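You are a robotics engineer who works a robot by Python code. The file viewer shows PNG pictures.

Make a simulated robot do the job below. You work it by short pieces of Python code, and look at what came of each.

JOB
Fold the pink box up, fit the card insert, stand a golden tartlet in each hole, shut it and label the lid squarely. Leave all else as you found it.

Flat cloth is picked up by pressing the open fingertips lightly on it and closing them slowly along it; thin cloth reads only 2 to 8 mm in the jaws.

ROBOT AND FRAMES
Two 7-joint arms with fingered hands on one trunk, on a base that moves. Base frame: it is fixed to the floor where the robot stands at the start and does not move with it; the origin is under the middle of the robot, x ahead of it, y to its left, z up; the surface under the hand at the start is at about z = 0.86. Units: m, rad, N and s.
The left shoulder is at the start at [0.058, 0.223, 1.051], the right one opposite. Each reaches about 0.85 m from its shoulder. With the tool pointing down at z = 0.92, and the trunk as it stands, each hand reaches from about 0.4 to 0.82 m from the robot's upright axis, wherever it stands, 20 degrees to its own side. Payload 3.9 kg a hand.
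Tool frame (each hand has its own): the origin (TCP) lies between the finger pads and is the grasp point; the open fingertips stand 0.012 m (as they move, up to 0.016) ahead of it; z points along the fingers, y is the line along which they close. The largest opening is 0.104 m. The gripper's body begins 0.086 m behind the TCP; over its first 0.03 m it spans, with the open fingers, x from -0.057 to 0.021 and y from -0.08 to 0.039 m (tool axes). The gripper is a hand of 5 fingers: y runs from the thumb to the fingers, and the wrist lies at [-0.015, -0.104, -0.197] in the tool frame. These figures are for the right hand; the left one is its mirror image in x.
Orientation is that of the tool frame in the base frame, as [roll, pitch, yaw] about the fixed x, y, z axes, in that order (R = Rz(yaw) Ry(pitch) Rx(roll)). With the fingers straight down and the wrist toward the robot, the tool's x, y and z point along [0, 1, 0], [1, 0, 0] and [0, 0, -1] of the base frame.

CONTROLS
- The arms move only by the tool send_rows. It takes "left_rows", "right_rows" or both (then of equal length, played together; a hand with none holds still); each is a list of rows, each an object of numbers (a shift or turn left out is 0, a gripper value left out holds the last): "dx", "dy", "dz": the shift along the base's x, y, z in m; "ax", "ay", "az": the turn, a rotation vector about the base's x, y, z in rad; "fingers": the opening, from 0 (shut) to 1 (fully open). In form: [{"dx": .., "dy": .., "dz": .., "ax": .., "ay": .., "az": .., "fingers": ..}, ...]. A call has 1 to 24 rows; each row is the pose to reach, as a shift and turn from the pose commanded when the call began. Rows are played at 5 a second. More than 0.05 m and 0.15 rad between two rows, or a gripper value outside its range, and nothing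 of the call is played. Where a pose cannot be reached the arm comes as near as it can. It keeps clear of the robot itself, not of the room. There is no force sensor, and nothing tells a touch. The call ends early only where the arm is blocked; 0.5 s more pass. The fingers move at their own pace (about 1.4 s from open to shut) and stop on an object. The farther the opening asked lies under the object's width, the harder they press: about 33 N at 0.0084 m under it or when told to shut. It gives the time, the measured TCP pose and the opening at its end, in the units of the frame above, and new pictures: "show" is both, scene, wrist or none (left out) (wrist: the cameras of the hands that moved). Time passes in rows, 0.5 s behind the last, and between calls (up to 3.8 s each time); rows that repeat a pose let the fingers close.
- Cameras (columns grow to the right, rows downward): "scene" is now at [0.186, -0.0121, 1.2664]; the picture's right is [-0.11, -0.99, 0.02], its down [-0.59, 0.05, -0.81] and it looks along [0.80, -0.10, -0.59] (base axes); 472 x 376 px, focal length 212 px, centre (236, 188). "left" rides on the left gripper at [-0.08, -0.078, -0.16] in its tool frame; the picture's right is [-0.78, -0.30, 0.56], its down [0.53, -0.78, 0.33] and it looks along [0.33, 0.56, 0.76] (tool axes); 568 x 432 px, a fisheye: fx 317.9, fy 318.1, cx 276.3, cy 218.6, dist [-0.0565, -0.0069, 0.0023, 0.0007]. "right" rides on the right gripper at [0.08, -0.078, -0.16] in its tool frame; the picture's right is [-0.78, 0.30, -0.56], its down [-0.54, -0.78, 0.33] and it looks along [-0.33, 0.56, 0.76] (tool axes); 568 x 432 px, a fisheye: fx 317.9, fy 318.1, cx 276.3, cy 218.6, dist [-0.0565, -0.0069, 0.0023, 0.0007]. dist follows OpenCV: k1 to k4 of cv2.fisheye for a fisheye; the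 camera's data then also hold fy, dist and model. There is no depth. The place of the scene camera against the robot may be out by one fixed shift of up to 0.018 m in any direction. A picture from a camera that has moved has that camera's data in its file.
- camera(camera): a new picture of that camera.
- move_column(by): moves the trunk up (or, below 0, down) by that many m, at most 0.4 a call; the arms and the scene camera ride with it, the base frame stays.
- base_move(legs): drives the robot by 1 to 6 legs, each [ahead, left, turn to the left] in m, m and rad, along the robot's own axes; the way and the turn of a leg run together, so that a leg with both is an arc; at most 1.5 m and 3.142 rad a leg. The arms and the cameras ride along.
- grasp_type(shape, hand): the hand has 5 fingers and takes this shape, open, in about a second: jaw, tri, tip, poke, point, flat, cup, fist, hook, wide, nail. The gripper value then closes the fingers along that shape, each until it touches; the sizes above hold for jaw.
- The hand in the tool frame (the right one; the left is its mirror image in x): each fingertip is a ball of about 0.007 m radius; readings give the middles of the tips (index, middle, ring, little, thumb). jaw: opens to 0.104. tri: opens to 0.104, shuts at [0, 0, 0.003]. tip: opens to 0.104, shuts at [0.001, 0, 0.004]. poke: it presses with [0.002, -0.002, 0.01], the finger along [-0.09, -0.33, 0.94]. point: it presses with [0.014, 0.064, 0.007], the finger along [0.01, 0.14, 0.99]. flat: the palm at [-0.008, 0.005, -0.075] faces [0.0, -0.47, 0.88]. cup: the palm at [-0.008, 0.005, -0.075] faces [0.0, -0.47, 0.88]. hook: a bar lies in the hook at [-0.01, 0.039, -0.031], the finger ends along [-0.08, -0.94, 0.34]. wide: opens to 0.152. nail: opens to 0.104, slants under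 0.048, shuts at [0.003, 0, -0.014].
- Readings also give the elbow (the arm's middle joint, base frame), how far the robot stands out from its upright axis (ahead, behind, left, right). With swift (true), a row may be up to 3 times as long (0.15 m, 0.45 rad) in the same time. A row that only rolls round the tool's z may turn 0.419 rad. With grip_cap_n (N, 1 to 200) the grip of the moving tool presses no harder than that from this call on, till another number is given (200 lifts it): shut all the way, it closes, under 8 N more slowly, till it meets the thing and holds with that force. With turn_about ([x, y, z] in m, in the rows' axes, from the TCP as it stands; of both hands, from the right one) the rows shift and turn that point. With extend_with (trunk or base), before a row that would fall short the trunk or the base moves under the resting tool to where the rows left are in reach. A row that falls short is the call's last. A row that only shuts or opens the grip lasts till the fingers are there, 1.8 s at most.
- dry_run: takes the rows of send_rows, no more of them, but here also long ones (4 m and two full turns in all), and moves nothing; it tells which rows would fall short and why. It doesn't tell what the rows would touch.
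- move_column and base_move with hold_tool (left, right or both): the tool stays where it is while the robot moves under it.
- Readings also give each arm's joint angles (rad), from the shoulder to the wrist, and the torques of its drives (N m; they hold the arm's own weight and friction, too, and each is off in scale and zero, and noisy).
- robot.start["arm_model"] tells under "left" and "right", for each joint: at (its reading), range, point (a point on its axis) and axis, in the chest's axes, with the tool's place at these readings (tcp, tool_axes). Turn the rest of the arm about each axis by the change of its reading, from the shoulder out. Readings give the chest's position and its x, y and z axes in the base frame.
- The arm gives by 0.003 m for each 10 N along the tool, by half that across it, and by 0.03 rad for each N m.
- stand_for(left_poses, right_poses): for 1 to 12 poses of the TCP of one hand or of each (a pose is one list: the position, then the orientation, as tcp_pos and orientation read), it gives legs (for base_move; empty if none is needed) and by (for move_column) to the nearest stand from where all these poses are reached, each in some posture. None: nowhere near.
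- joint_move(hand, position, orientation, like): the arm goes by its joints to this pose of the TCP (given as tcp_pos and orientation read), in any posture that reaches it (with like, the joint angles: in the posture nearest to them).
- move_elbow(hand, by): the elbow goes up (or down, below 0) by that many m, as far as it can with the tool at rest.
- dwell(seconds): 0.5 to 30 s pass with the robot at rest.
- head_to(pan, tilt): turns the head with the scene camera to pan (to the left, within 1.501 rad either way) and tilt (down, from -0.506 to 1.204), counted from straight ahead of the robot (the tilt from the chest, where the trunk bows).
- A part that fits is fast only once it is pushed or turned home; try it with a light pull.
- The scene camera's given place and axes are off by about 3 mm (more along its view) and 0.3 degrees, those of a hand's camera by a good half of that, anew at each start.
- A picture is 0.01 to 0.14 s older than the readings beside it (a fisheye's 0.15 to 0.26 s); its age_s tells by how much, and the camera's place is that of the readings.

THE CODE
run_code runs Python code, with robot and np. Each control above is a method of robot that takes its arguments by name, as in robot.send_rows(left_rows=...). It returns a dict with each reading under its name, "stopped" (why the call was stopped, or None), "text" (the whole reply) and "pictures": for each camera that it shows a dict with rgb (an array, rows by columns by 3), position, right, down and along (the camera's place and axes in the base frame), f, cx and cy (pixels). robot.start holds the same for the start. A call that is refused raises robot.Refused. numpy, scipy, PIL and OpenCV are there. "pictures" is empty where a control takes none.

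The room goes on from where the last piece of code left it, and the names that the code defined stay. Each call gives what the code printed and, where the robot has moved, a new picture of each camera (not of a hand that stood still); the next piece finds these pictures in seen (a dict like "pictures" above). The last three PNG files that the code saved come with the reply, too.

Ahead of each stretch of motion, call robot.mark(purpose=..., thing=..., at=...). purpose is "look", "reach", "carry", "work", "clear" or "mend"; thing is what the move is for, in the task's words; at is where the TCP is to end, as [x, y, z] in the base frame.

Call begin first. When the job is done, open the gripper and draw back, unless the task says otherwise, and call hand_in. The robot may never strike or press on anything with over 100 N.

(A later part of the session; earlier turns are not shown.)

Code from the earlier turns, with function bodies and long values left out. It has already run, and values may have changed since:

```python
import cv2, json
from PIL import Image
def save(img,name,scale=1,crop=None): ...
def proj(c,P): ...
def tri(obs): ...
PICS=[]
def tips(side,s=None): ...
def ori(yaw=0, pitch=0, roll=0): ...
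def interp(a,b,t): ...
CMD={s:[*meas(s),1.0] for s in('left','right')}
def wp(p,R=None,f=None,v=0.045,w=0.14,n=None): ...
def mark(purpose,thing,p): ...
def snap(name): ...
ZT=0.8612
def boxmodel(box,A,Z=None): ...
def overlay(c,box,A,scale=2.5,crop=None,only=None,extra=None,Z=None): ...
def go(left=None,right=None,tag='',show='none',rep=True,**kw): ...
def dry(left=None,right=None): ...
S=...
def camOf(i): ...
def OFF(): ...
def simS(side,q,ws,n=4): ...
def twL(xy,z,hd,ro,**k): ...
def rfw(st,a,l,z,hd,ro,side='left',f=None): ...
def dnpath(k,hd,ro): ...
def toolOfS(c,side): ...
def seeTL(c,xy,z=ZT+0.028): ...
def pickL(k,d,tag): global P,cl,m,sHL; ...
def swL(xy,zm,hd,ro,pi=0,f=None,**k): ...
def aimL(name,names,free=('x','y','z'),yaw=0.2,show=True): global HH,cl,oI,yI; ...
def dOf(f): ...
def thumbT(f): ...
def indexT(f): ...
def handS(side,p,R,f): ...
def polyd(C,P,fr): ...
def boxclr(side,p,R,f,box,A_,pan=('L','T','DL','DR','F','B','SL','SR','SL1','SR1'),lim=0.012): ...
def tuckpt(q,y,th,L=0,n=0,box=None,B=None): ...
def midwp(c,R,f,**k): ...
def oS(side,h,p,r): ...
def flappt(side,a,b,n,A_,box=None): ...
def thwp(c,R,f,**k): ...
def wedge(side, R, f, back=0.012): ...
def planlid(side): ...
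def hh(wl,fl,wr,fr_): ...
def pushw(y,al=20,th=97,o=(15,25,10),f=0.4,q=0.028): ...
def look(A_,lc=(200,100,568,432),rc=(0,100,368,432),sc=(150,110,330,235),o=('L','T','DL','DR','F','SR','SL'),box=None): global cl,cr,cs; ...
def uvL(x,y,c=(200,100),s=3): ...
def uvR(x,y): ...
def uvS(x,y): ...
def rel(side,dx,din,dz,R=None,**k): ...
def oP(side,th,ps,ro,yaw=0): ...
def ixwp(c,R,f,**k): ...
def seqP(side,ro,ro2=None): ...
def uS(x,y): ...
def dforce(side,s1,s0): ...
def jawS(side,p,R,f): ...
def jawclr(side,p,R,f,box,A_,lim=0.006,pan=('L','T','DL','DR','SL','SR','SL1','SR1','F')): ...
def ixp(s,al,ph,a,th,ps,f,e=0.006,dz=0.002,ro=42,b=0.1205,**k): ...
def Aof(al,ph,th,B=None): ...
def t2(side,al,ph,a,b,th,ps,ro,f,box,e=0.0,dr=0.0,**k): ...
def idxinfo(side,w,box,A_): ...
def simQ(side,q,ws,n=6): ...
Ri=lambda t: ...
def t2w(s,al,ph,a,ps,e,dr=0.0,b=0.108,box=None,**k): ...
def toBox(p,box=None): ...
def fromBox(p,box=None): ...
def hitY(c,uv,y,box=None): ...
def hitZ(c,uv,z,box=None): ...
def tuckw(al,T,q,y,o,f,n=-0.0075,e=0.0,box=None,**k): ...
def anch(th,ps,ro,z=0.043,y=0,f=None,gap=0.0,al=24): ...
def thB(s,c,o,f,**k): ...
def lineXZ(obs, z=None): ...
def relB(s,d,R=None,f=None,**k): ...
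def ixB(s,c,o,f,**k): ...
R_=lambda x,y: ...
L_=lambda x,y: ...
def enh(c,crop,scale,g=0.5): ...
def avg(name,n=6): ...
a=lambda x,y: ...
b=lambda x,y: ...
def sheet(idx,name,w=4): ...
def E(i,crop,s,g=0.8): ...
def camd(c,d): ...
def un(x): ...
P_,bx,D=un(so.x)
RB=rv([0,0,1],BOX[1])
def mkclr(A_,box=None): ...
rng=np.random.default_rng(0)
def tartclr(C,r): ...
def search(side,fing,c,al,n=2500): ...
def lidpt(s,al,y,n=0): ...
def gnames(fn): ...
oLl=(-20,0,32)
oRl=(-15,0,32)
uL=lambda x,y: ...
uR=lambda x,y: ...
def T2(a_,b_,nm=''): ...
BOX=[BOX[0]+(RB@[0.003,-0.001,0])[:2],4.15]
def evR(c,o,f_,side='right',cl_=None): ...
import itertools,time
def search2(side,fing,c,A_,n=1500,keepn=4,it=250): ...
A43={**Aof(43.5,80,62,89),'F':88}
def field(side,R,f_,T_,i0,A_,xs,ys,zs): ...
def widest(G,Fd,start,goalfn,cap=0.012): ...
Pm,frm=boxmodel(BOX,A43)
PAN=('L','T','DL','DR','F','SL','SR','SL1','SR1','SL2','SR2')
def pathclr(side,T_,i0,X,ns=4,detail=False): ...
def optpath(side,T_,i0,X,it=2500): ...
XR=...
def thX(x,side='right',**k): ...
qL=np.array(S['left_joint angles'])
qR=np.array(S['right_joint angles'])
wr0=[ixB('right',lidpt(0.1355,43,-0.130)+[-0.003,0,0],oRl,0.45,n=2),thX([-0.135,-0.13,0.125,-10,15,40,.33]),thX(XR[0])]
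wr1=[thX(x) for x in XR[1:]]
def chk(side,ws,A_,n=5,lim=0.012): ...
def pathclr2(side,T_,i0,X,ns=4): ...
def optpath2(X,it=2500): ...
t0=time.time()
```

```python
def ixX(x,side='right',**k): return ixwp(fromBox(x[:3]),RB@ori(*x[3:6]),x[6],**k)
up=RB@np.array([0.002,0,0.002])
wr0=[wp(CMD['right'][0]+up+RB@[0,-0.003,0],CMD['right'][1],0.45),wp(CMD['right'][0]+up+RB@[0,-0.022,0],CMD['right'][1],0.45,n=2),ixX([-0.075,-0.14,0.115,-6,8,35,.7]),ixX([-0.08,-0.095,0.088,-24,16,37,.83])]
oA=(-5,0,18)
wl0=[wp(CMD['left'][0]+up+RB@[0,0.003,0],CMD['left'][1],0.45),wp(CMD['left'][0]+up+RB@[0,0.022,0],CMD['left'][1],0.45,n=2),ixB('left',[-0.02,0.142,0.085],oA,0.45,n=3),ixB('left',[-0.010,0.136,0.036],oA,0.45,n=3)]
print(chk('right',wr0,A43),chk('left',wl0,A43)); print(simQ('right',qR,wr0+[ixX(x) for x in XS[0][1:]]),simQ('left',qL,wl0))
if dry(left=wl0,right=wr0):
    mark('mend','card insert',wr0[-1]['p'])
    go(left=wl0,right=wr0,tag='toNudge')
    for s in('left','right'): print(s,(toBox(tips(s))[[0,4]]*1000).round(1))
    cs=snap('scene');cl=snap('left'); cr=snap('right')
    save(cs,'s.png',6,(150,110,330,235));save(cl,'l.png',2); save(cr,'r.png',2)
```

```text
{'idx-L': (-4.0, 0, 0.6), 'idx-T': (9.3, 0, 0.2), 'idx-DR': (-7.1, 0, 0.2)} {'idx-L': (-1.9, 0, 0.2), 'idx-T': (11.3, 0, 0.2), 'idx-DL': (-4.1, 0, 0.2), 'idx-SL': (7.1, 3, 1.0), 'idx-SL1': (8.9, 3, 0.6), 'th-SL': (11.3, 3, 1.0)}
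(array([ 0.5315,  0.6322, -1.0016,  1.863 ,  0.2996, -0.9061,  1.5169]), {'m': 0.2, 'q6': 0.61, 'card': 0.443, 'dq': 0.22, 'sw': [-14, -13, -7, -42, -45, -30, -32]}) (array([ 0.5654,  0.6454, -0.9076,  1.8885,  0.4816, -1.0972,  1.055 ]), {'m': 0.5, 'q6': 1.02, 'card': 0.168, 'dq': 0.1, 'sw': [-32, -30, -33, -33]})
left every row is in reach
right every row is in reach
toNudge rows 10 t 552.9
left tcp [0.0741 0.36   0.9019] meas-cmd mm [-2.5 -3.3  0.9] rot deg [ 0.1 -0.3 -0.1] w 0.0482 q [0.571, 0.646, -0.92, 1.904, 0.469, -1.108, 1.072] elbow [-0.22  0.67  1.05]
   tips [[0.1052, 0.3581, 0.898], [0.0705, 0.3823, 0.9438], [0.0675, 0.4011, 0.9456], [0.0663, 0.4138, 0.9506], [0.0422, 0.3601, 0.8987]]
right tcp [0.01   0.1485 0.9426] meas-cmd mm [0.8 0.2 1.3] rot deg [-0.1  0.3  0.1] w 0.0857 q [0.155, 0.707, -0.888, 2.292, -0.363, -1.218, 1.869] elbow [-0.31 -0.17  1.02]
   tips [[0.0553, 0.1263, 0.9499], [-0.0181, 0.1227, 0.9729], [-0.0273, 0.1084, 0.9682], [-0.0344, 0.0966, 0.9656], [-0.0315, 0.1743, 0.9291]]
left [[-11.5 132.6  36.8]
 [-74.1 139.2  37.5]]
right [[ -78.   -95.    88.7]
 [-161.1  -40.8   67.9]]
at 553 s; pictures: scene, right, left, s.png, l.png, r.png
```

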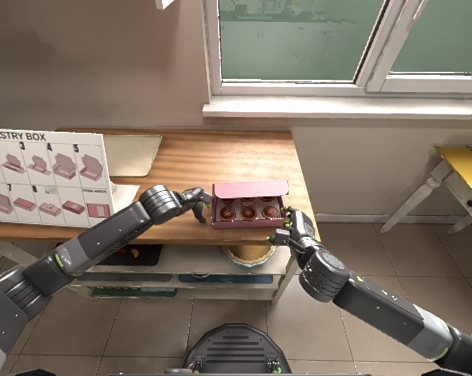

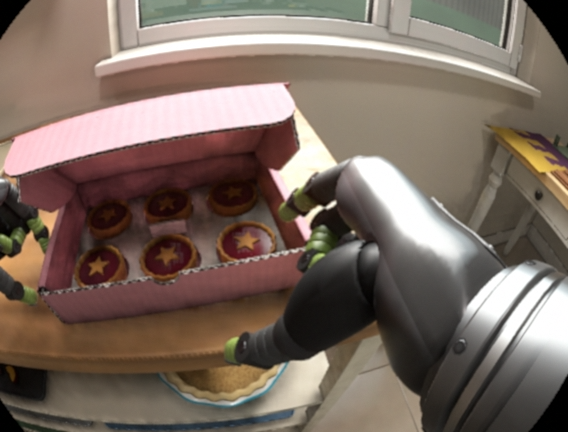

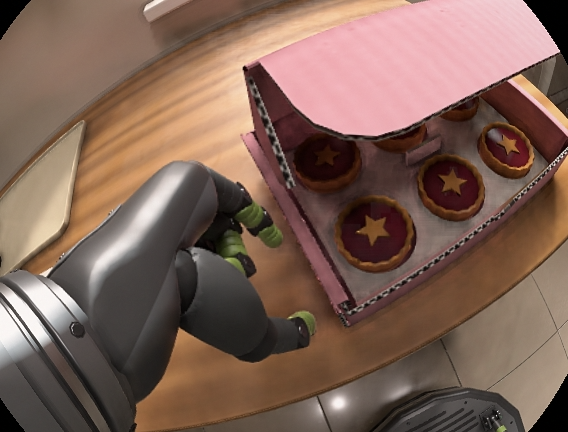

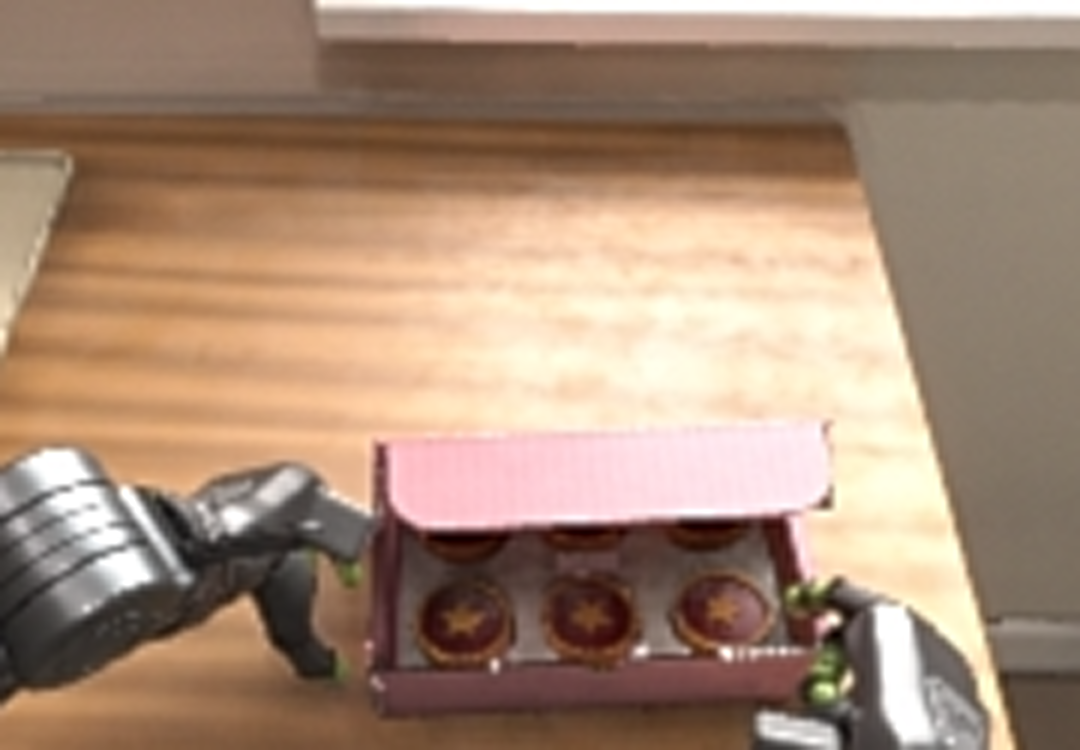

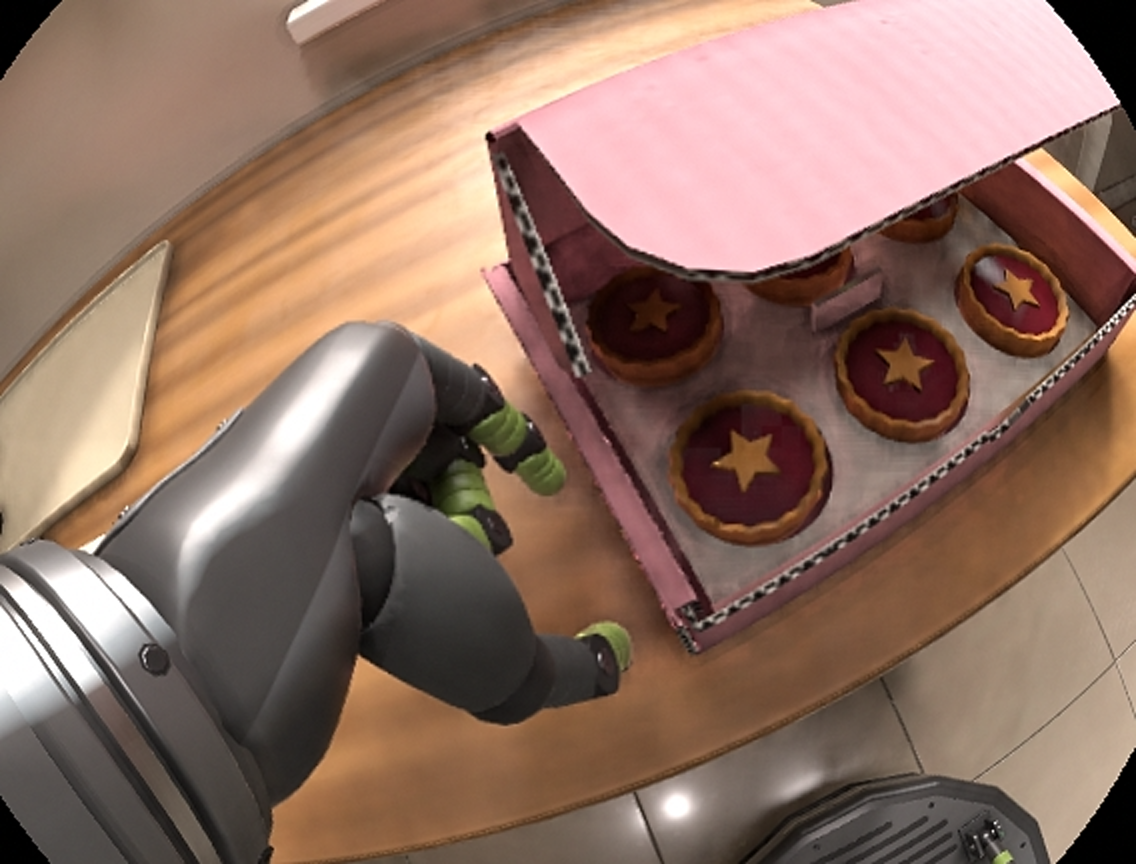

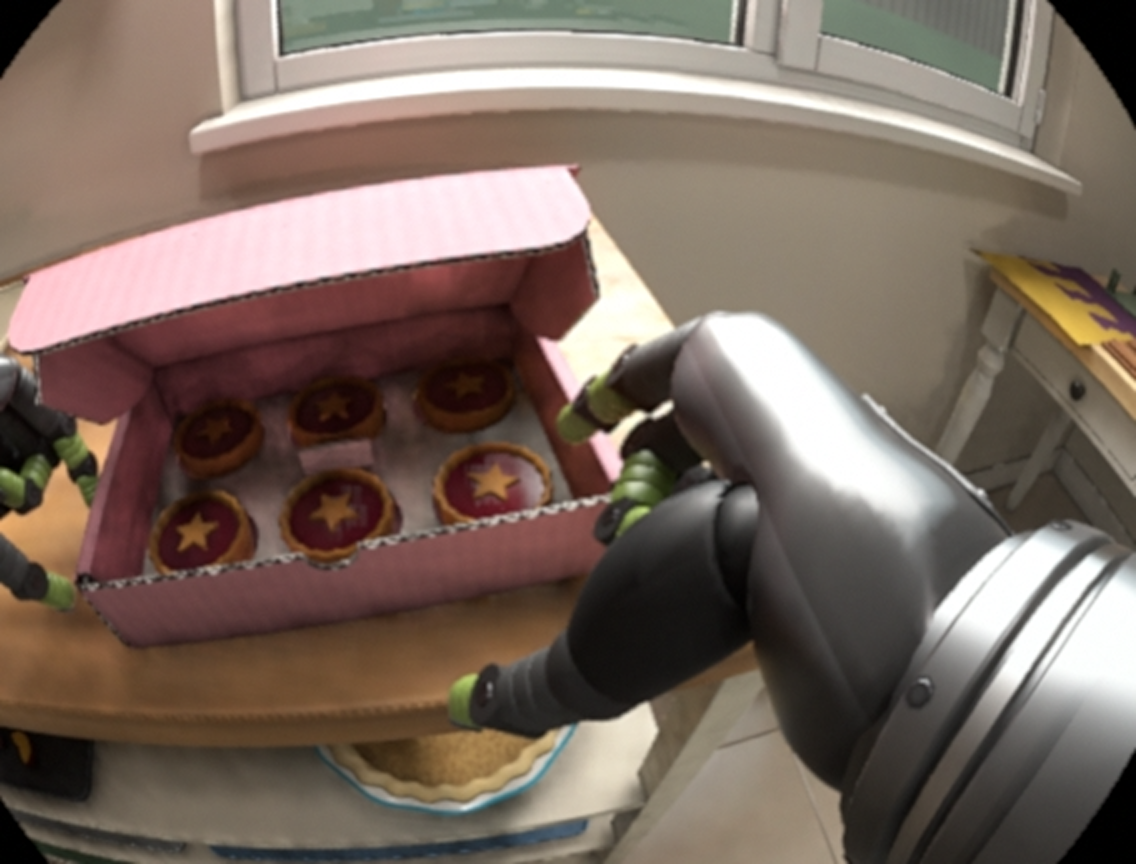

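```python
cl=avg('left',4); cr=avg('right',4); cl0=cl; cr0=cr
Image.fromarray(enh(cl,(230,120,400,340),6,0.6)).save('l.png')
Image.fromarray(np.vstack([enh(cl,(390,120,470,180),10,0.6),enh(cr,(130,200,210,260),10,0.6)])).save('s.png')
uL=lambda x,y:uvL(x,y,(0,0),2); uR=uL
T2((487,136),(27,272),'lidFL'); T2((693,627),(82,582),'wFL'); T2((697,653),(127,645),'bFL'); T2((580,374),(43,399),'flapL tip'); T2((1023,412),(333,567),'notch')
T2((745,459),(195,534),'sFL');T2((905,365),(334,511),'sFM');T2((1017,289),(493,483),'sFR');T2((654,311),(215,430),'sBL')
print(toBox(cl['position']),toBox(cr['position']))
```

```text
lidFL [-29.1 106.7 166.5] [2.  0.9]
wFL [-84.1 115.   54.6] [0.2 0.1]
bFL [-82.4 117.9   5.4] [2.3 1.5]
flapL tip [-45.6 111.4 119.5] [0.4 0.2]
notch [-90.3  -2.4  55. ] [7.3 6. ]
sFL [-37.4  73.   25.1] [2.2 1.5]
sFM [-39.3   1.7  26.6] [1.7 1.4]
sFR [-39.2 -72.2  25.9] [1.4 1.3]
sBL [34.4 68.7 28.4] [2.2 1.6]
[-0.1221  0.1177  0.216 ] [-0.2384 -0.0345  0.2328]
at 553 s; pictures: l.png, s.png
```

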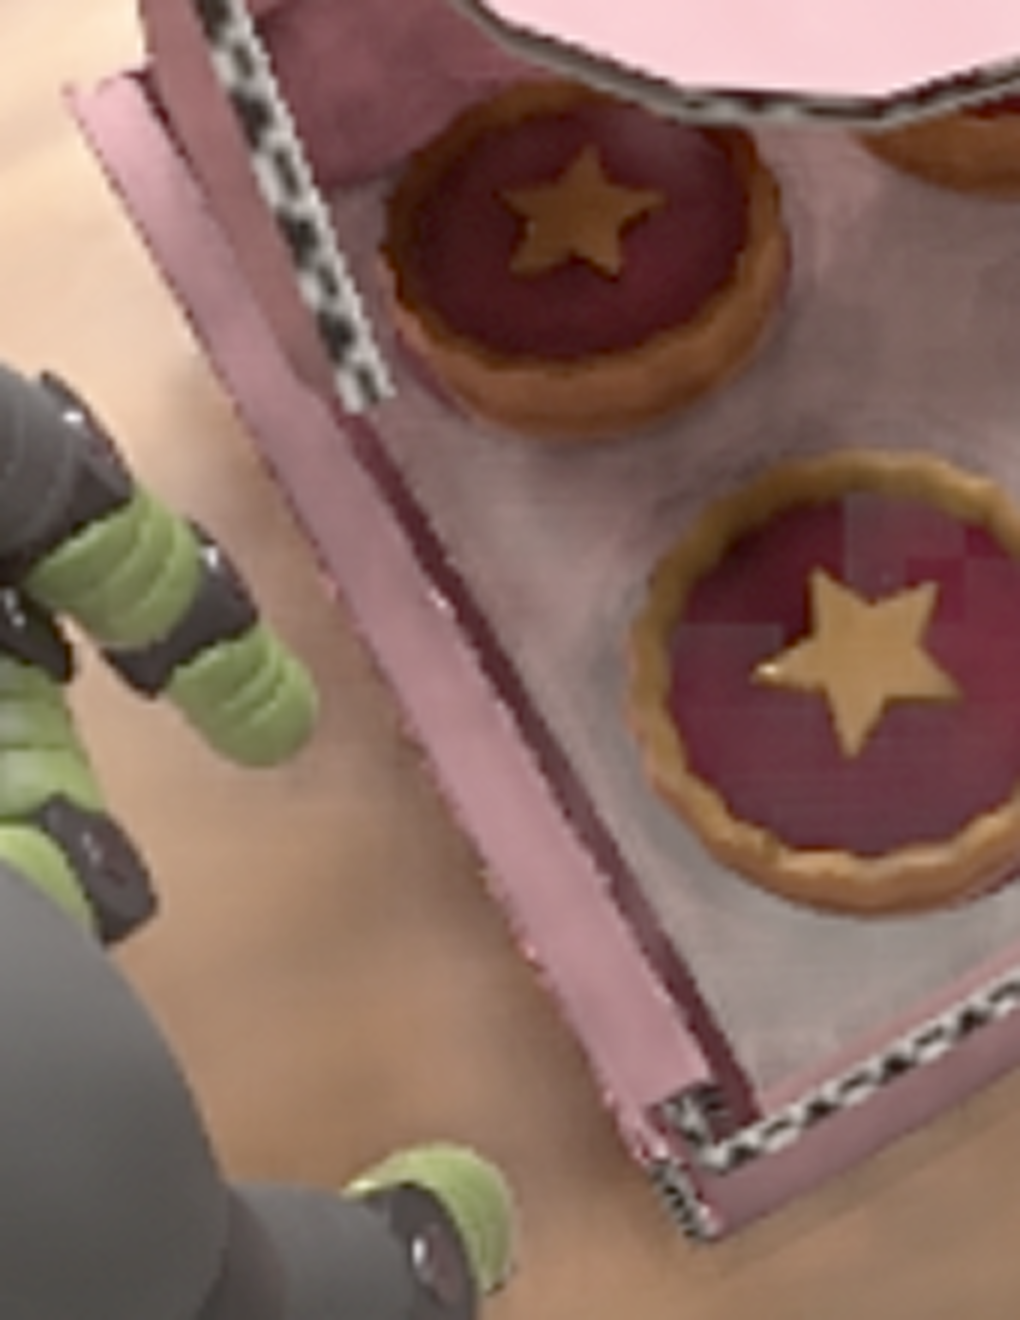

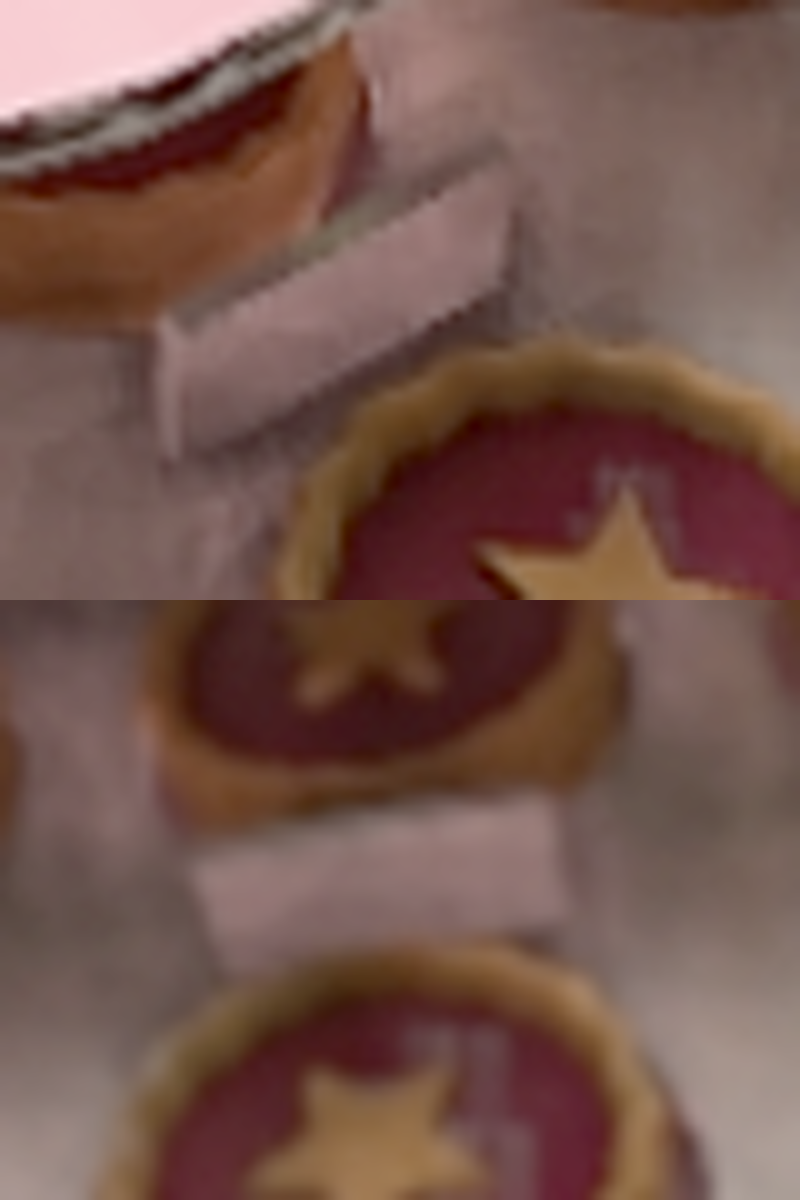

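```python
from scipy.ndimage import map_coordinates
def prof(c_,x,z,ys,ch=1,xw=0.006):
    im=c_['rgb'][...,ch].astype(float); v=[]
    for dx in np.linspace(-xw,xw,13):
        uv=np.array(proj(c_,fromBox(np.c_[np.full(len(ys),x+dx),ys,np.full(len(ys),z)])))
        v.append(map_coordinates(im,[uv[:,1],uv[:,0]],order=1))
    return np.mean(v,0)
def gapL(c_,xs_=(-0.055,-0.035,-0.015,0.005),zi=0.0135):
    ys=np.arange(0.098,0.130,0.0001); out=[]; cp=toBox(c_['position'])
    for x in xs_:
        v=prof(c_,x,zi,ys); j=np.argmin(np.where((ys>0.102)&(ys<0.116),v,999)); lo=v[j]
        a_=j
        hi1=v[max(0,j-45):j].max(); hi2=v[j:j+45].max()
        while v[a_]<(lo+hi1)/2: a_-=1
        b_=j
        while v[b_]<(lo+hi2)/2: b_+=1
        yr=cp[1]+(ys[b_]-cp[1])*(cp[2]-0.054)/(cp[2]-zi)
        out.append((x,round(ys[a_]*1000,1),round(yr*1000,1),round((yr-ys[a_])*1000,1)))
    return out
print(gapL(cl))
a=lambda x,y:uvL(x,y,(390,120),10); b=lambda x,y:uvL(x,y-600,(130,200),10)
for nm,p1,p2 in [('tabR top front',(515,170),(555,792)),('tabL top front',(180,340),(192,868)),('tabR bot',(505,275),(572,922))]:
    t=tri([(cl,a(*p1)),(cr,b(*p2))]); print(nm,(toBox(t[0])*1000).round(1),np.round(t[1],1),'Rcam@z27',(hitZ(cr,b(*p2),0.027 if 'top' in nm else 0.0135)*1000).round(1),'Lcam',(hitZ(cl,a(*p1),0.027 if 'top' in nm else 0.0135)*1000).round(1))
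A46={**Aof(46.5,82,62,89),'F':88}
Image.fromarray(overlay(cl,BOX,A46,scale=3,crop=(220,0,568,340),only=('L','T','DL','DR','F','SL1','SR1'))).save('l.png')
Image.fromarray(overlay(cr,BOX,A46,scale=3,crop=(0,70,340,340),only=('L','T','DL','DR','F','SL1','SR1'))).save('r.png')
```

```text
[(-0.055, np.float64(105.0), np.float64(110.3), np.float64(5.3)), (-0.035, np.float64(105.0), np.float64(110.4), np.float64(5.4)), (-0.015, np.float64(105.0), np.float64(110.3), np.float64(5.3)), (0.005, np.float64(104.9), np.float64(110.3), np.float64(5.4))]
tabR top front [ -2.1 -19.1  31.6] [0.3 0.2] Rcam@z27 [  3.6 -18.8  27. ] Lcam [  0.6 -22.2  27. ]
tabL top front [-2.9 17.6 32.6] [1.6 1.2] Rcam@z27 [ 2.  19.3 27. ] Lcam [ 2.  13.6 27. ]
tabR bot [ -3.3 -18.8  17.6] [1.8 1.5] Rcam@z27 [ -0.9 -18.   13.5] Lcam [  0.7 -22.9  13.5]
at 553 s; pictures: l.png, r.png
```

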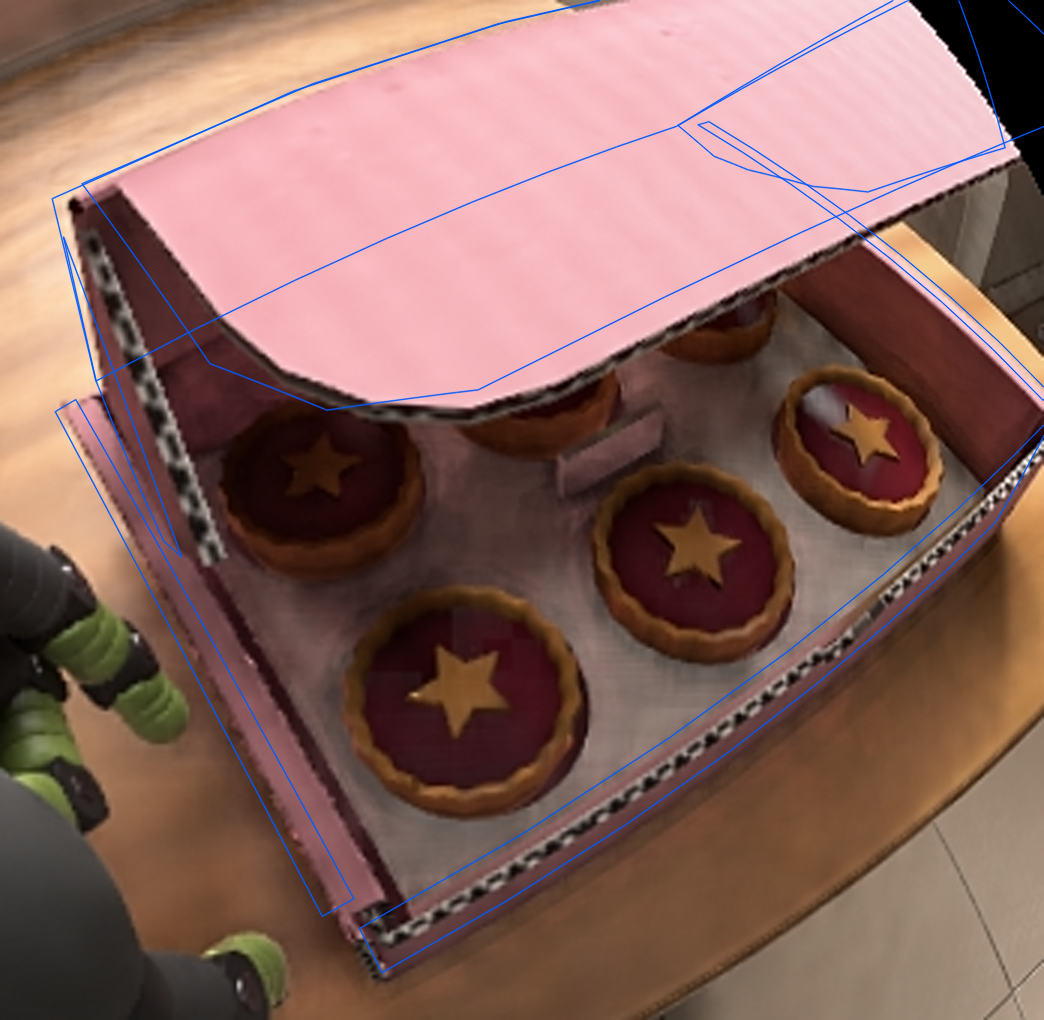

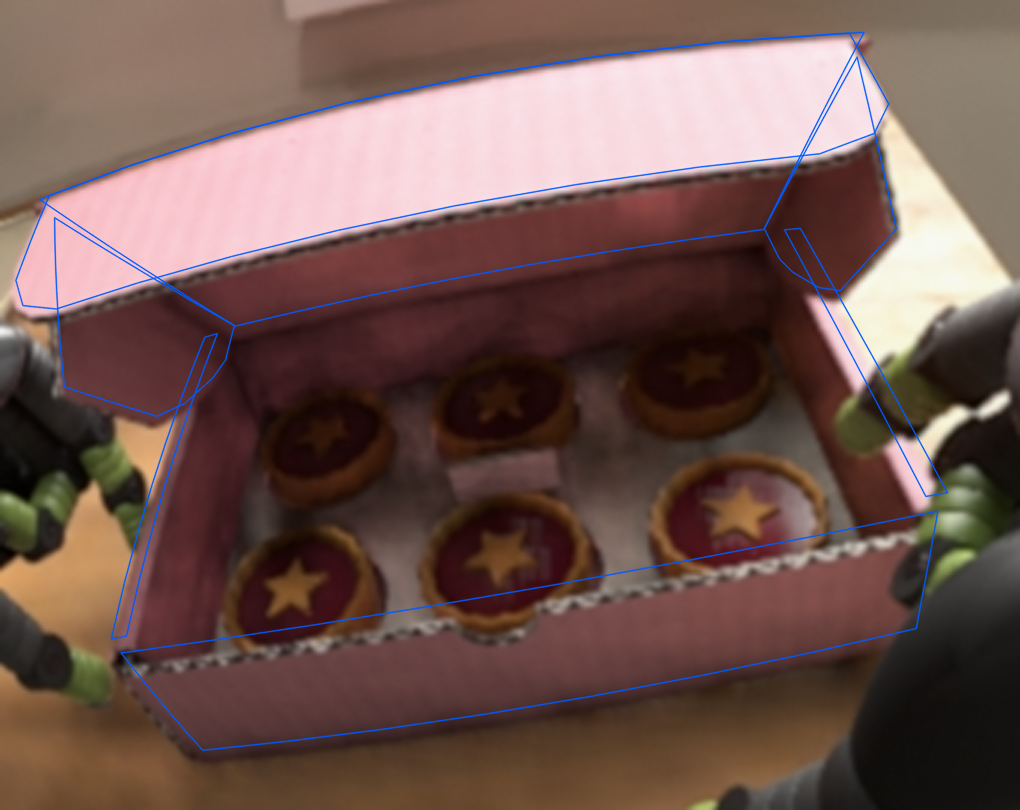

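```python
def plan(c_,z,xr,yr,res=0.0002,box=None):
    xs=np.arange(xr[1],xr[0],-res); ys=np.arange(yr[1],yr[0],-res); X,Y=np.meshgrid(xs,ys,indexing='ij')
    uv=np.array(proj(c_,fromBox(np.c_[X.ravel(),Y.ravel(),np.full(X.size,z)],box))).astype(np.float32)
    im=cv2.remap(c_['rgb'],uv[:,0].reshape(X.shape),uv[:,1].reshape(X.shape),cv2.INTER_CUBIC)
    return ((im/255.)**0.7*255).astype(np.uint8)
tiles=[]
for i in (378,375,372,361,358,355,364,366):
    c_=camOf(i); cp=toBox(c_['position'],bx[377]); print(i,cp.round(3))
    im=plan(c_,0.0135,(-0.09,0.09),(-0.135,-0.085),0.0002,bx[377]).copy()
    cv2.putText(im,str(i),(5,20),0,0.7,(255,255,0),2); tiles.append(im)
Image.fromarray(np.hstack(tiles)).save('s.png')
```

```text
378 [-0.033 -0.049  0.366]
375 [-0.022 -0.056  0.351]
372 [-0.022 -0.104  0.367]
361 [ 0.004 -0.049  0.35 ]
358 [ 0.011 -0.057  0.351]
355 [ 0.017 -0.074  0.36 ]
364 [-0.006 -0.105  0.373]
366 [ 0.006 -0.1    0.354]
at 553 s; pictures: s.png
```

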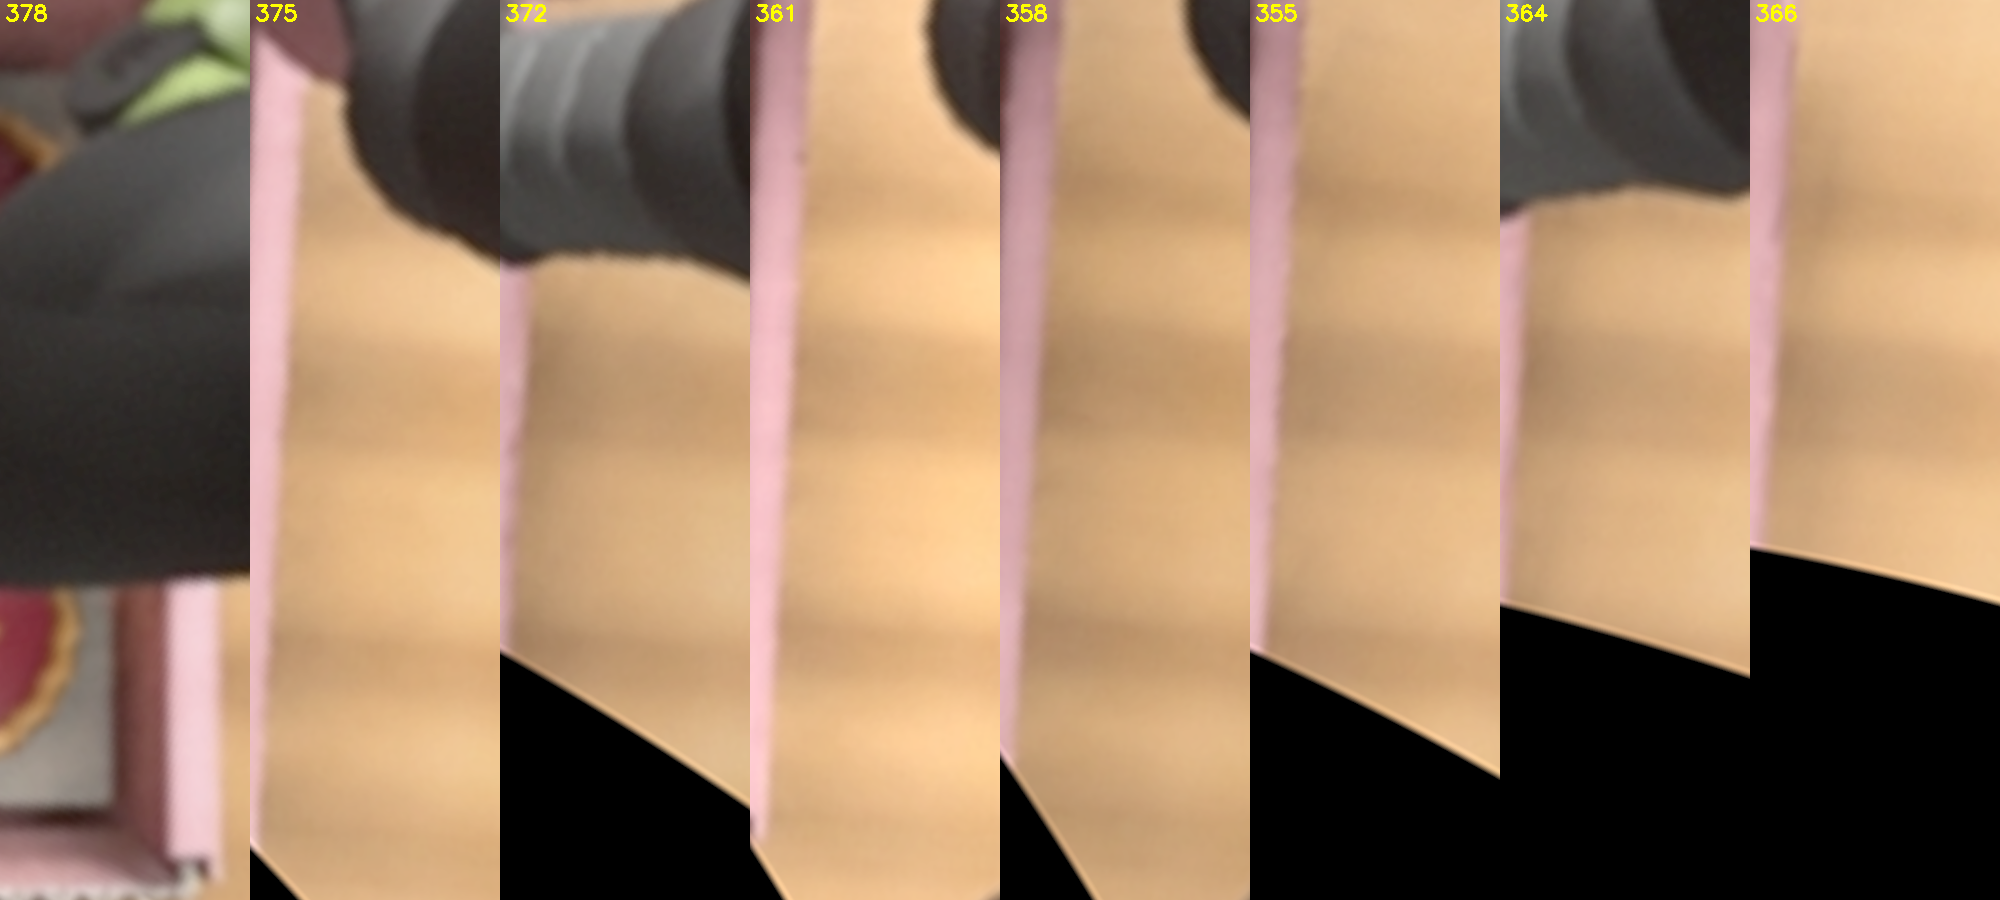

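```python
bxo=[bx[377][0]+np.array([0,0.035]),1.3]
tiles=[]
for i in (378,375,372,361,358,355,364,366):
    b_=bx[377] if i==378 else bxo
    c_=camOf(i); cp=toBox(c_['position'],b_); print(i,cp.round(4))
    im=plan(c_,0.0135,(-0.09,0.09),(-0.135,-0.085),0.0002,b_).copy()
    cv2.putText(im,str(i),(5,20),0,0.7,(255,255,0),2); tiles.append(im)
Image.fromarray(np.hstack(tiles)).save('s.png')
tiles=[]
for i in (377,374,371,360,357,354,363,365):
    b_=bx[377] if i==377 else bxo
    c_=camOf(i); cp=toBox(c_['position'],b_); print(i,cp.round(4))
    im=plan(c_,0.0135,(-0.09,0.09),(0.085,0.135),0.0002,b_).copy()
    cv2.putText(im,str(i),(5,20),0,0.7,(255,255,0),2); tiles.append(im)
Image.fromarray(np.hstack(tiles)).save('l.png')
```

```text
378 [-0.0328 -0.0491  0.3661]
375 [-0.02   -0.0922  0.3506]
372 [-0.0182 -0.1398  0.3673]
361 [ 0.0051 -0.0835  0.3502]
358 [ 0.0125 -0.0915  0.3507]
355 [ 0.02   -0.1076  0.3596]
364 [-0.0016 -0.1402  0.373 ]
366 [ 0.0096 -0.1351  0.3544]
377 [-0.0153  0.1193  0.3646]
374 [-0.0171  0.0904  0.3532]
371 [-0.0121  0.1357  0.3678]
360 [0.0091 0.082  0.3482]
357 [0.0191 0.0888 0.3498]
354 [0.0286 0.1019 0.3604]
363 [0.0073 0.1375 0.3722]
365 [0.0177 0.1301 0.3527]
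at 553 s; pictures: s.png, l.png
```

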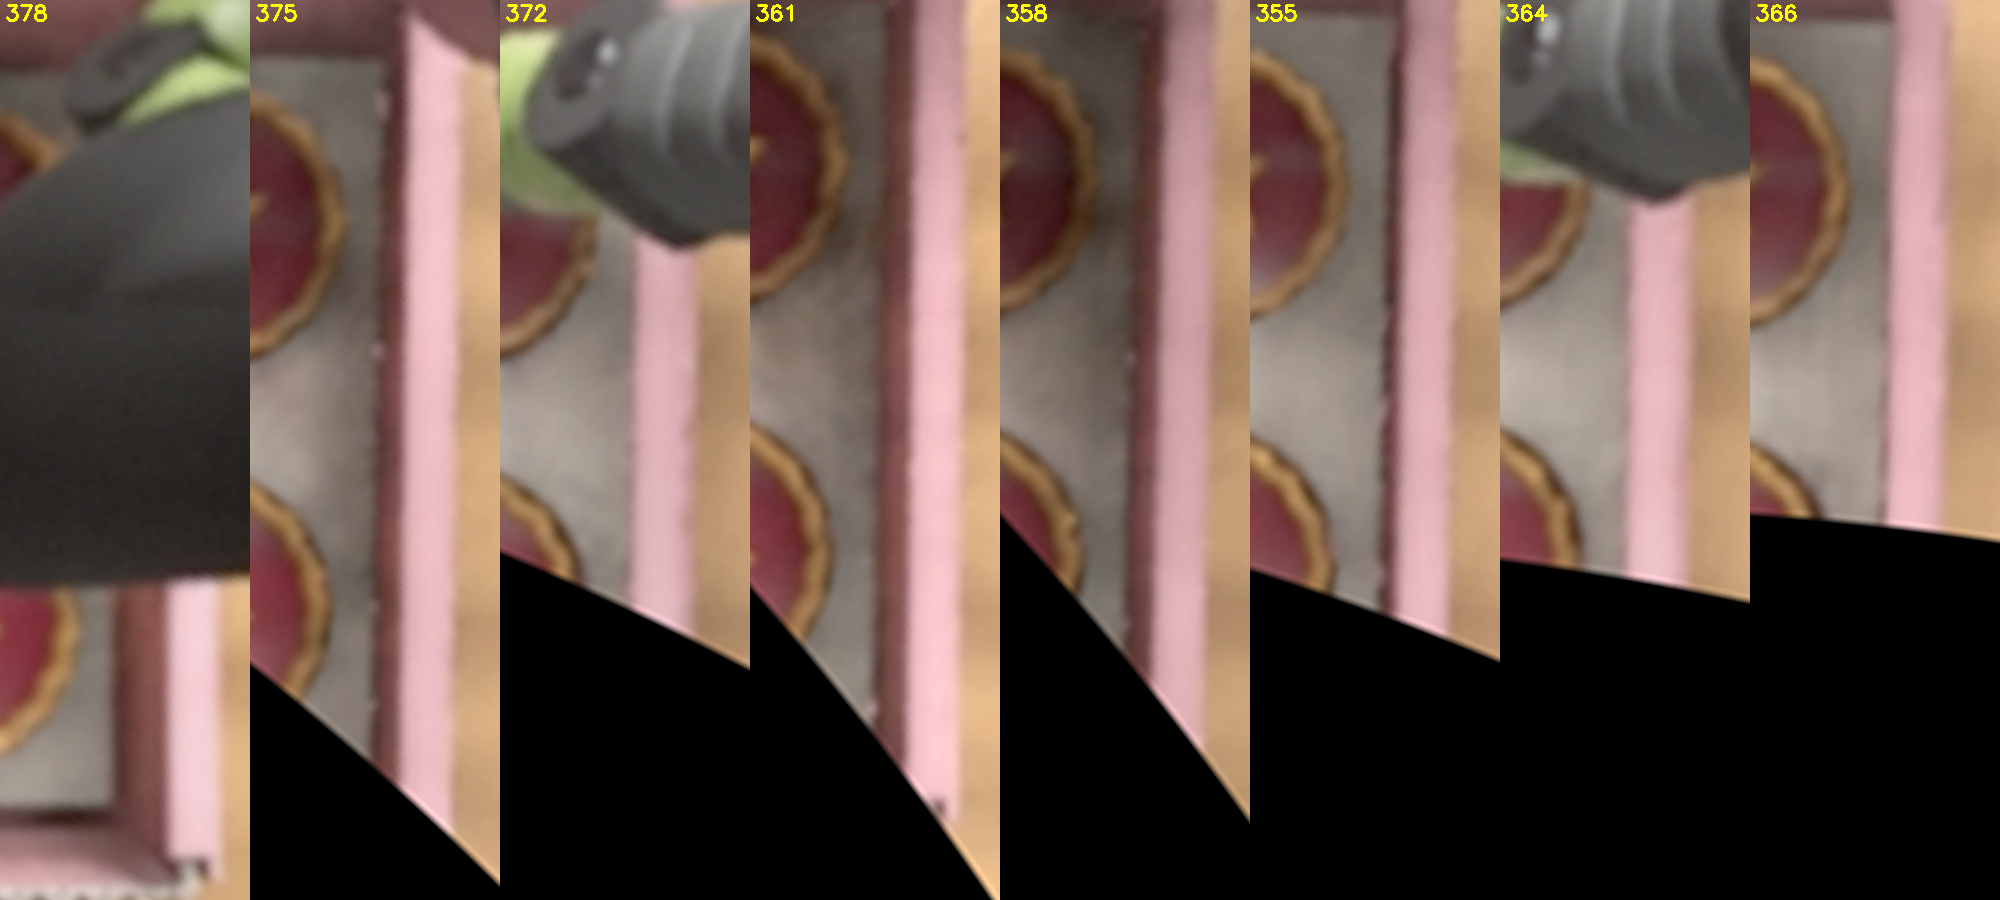

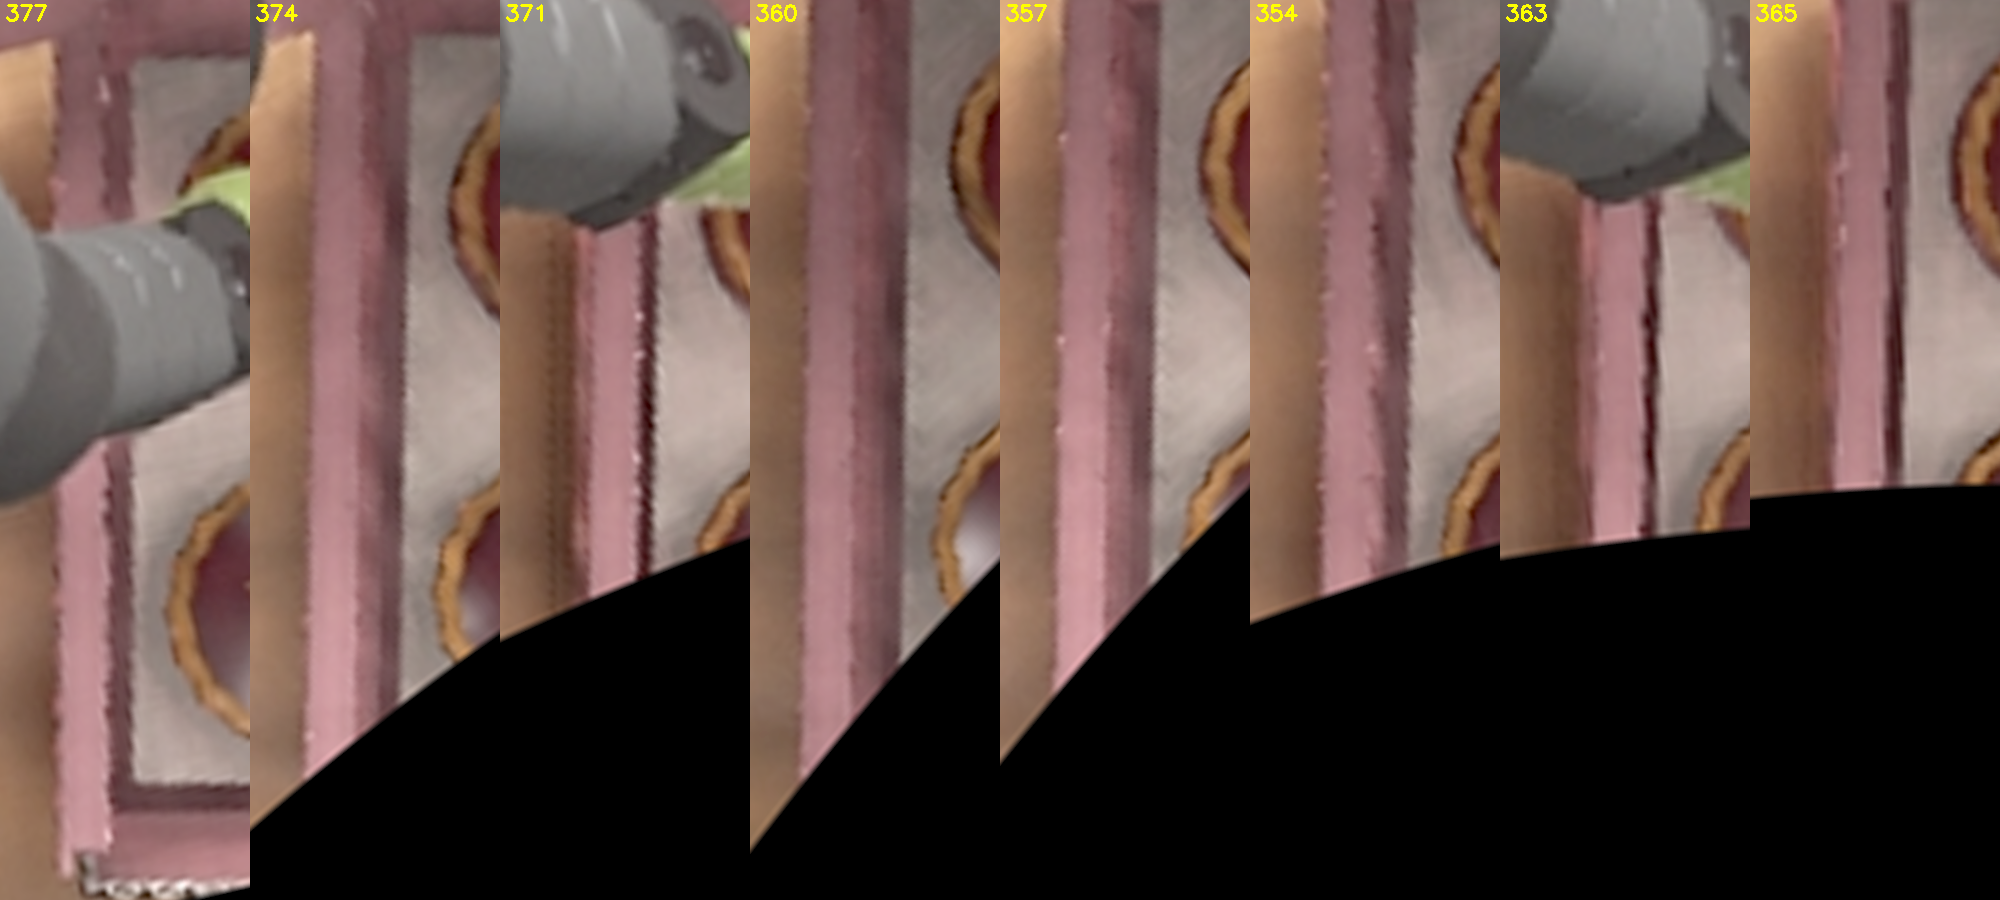

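```python
def gap(c_,sg,xs_,box=None,zi=0.0135,zr=0.054,lo_=0.102,hi_=0.120,show=False):
    global BOX
    old=BOX; BOX=box or BOX
    try:
        ys=np.arange(0.092,0.138,0.0001); out=[]; cp=toBox(c_['position'])
        for x in xs_:
            v=prof(c_,x,zi,sg*ys); g=np.gradient(cv2.GaussianBlur(v[None],(0,0),4)[0])
            m=(ys>lo_)&(ys<0.114); a_=np.argmin(np.where(m,g,99))
            m=(ys>ys[a_])&(ys<hi_+0.01); b_=np.argmax(np.where(m&(ys<ys[a_]+(0.020 if abs(cp[1])<0.07 else 0.0115)),g,-99))
            yr=sg*cp[1]+(ys[b_]-sg*cp[1])*(cp[2]-zr)/(cp[2]-zi)
            out.append((round(ys[a_]*1000,1).item(),round(yr*1000,1).item(),round((yr-ys[a_])*1000,1).item()))
    finally: BOX=old
    return out
print('L now',gap(cl,1,(-0.055,-0.035,-0.015,0.005)))
print('L377',gap(camOf(377),1,(-0.055,-0.04,-0.025,-0.012),bx[377]))
print('L371',gap(camOf(371),1,(-0.015,0.0,0.015,0.03),bxo))
print('L374',gap(camOf(374),1,(-0.04,-0.02,0.0),bxo))
print('R378',gap(camOf(378),-1,(-0.06,-0.05,-0.04),bx[377]))
for i in (375,361,358,355): print('R',i,gap(camOf(i),-1,(-0.02,0.0,0.02),bxo))
print('R now',gap(cr,-1,(-0.015,-0.005,0.005,0.015)))
Image.fromarray(np.hstack([plan(cr,0.0135,(-0.09,0.09),(-0.15,-0.085)),plan(cl,0.0135,(-0.09,0.09),(0.085,0.135))])).save('s.png')
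```

```text
L now [(105.1, 110.3, 5.2), (105.1, 110.4, 5.3), (105.1, 110.3, 5.2), (105.1, 110.3, 5.2)]
L377 [(108.5, 114.3, 5.8), (108.5, 114.1, 5.6), (108.5, 114.0, 5.5), (108.4, 114.4, 6.0)]
L371 [(104.4, 110.6, 6.2), (104.1, 110.5, 6.4), (103.9, 110.5, 6.6), (103.7, 110.1, 6.4)]
L374 [(104.9, 111.2, 6.3), (104.5, 111.0, 6.5), (104.2, 110.7, 6.5)]
R378 [(107.2, 110.7, 3.5), (107.2, 110.6, 3.4), (107.3, 110.8, 3.5)]
R 375 [(109.1, 112.6, 3.5), (109.7, 113.0, 3.3), (110.5, 113.2, 2.7)]
R 361 [(109.6, 112.8, 3.2), (109.8, 113.1, 3.3), (110.0, 113.3, 3.3)]
R 358 [(109.7, 113.1, 3.4), (110.2, 113.5, 3.3), (111.3, 113.8, 2.5)]
R 355 [(110.8, 113.6, 2.8), (110.9, 114.0, 3.1), (111.4, 114.1, 2.7)]
R now [(107.8, 110.5, 2.7), (107.9, 99.7, -8.2), (107.9, 101.0, -6.9), (107.8, 104.0, -3.8)]
at 553 s; pictures: s.png
```

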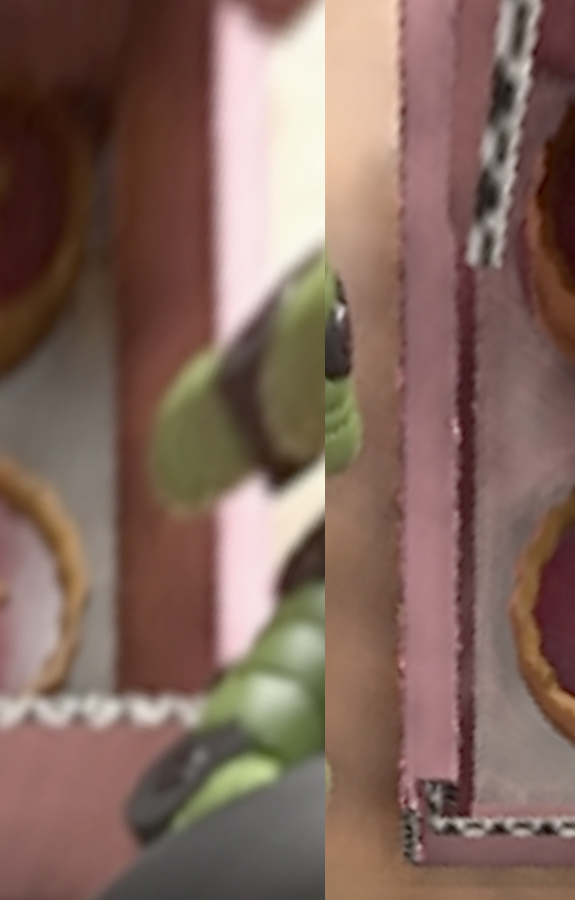

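```python
idx=[i for i in range(185,234) if PICS[i][1]!='scene'][-32:]
sheet(idx[:16],'s.png'); sheet(idx[16:],'l.png')
```

```text
at 553 s; pictures: s.png, l.png
```

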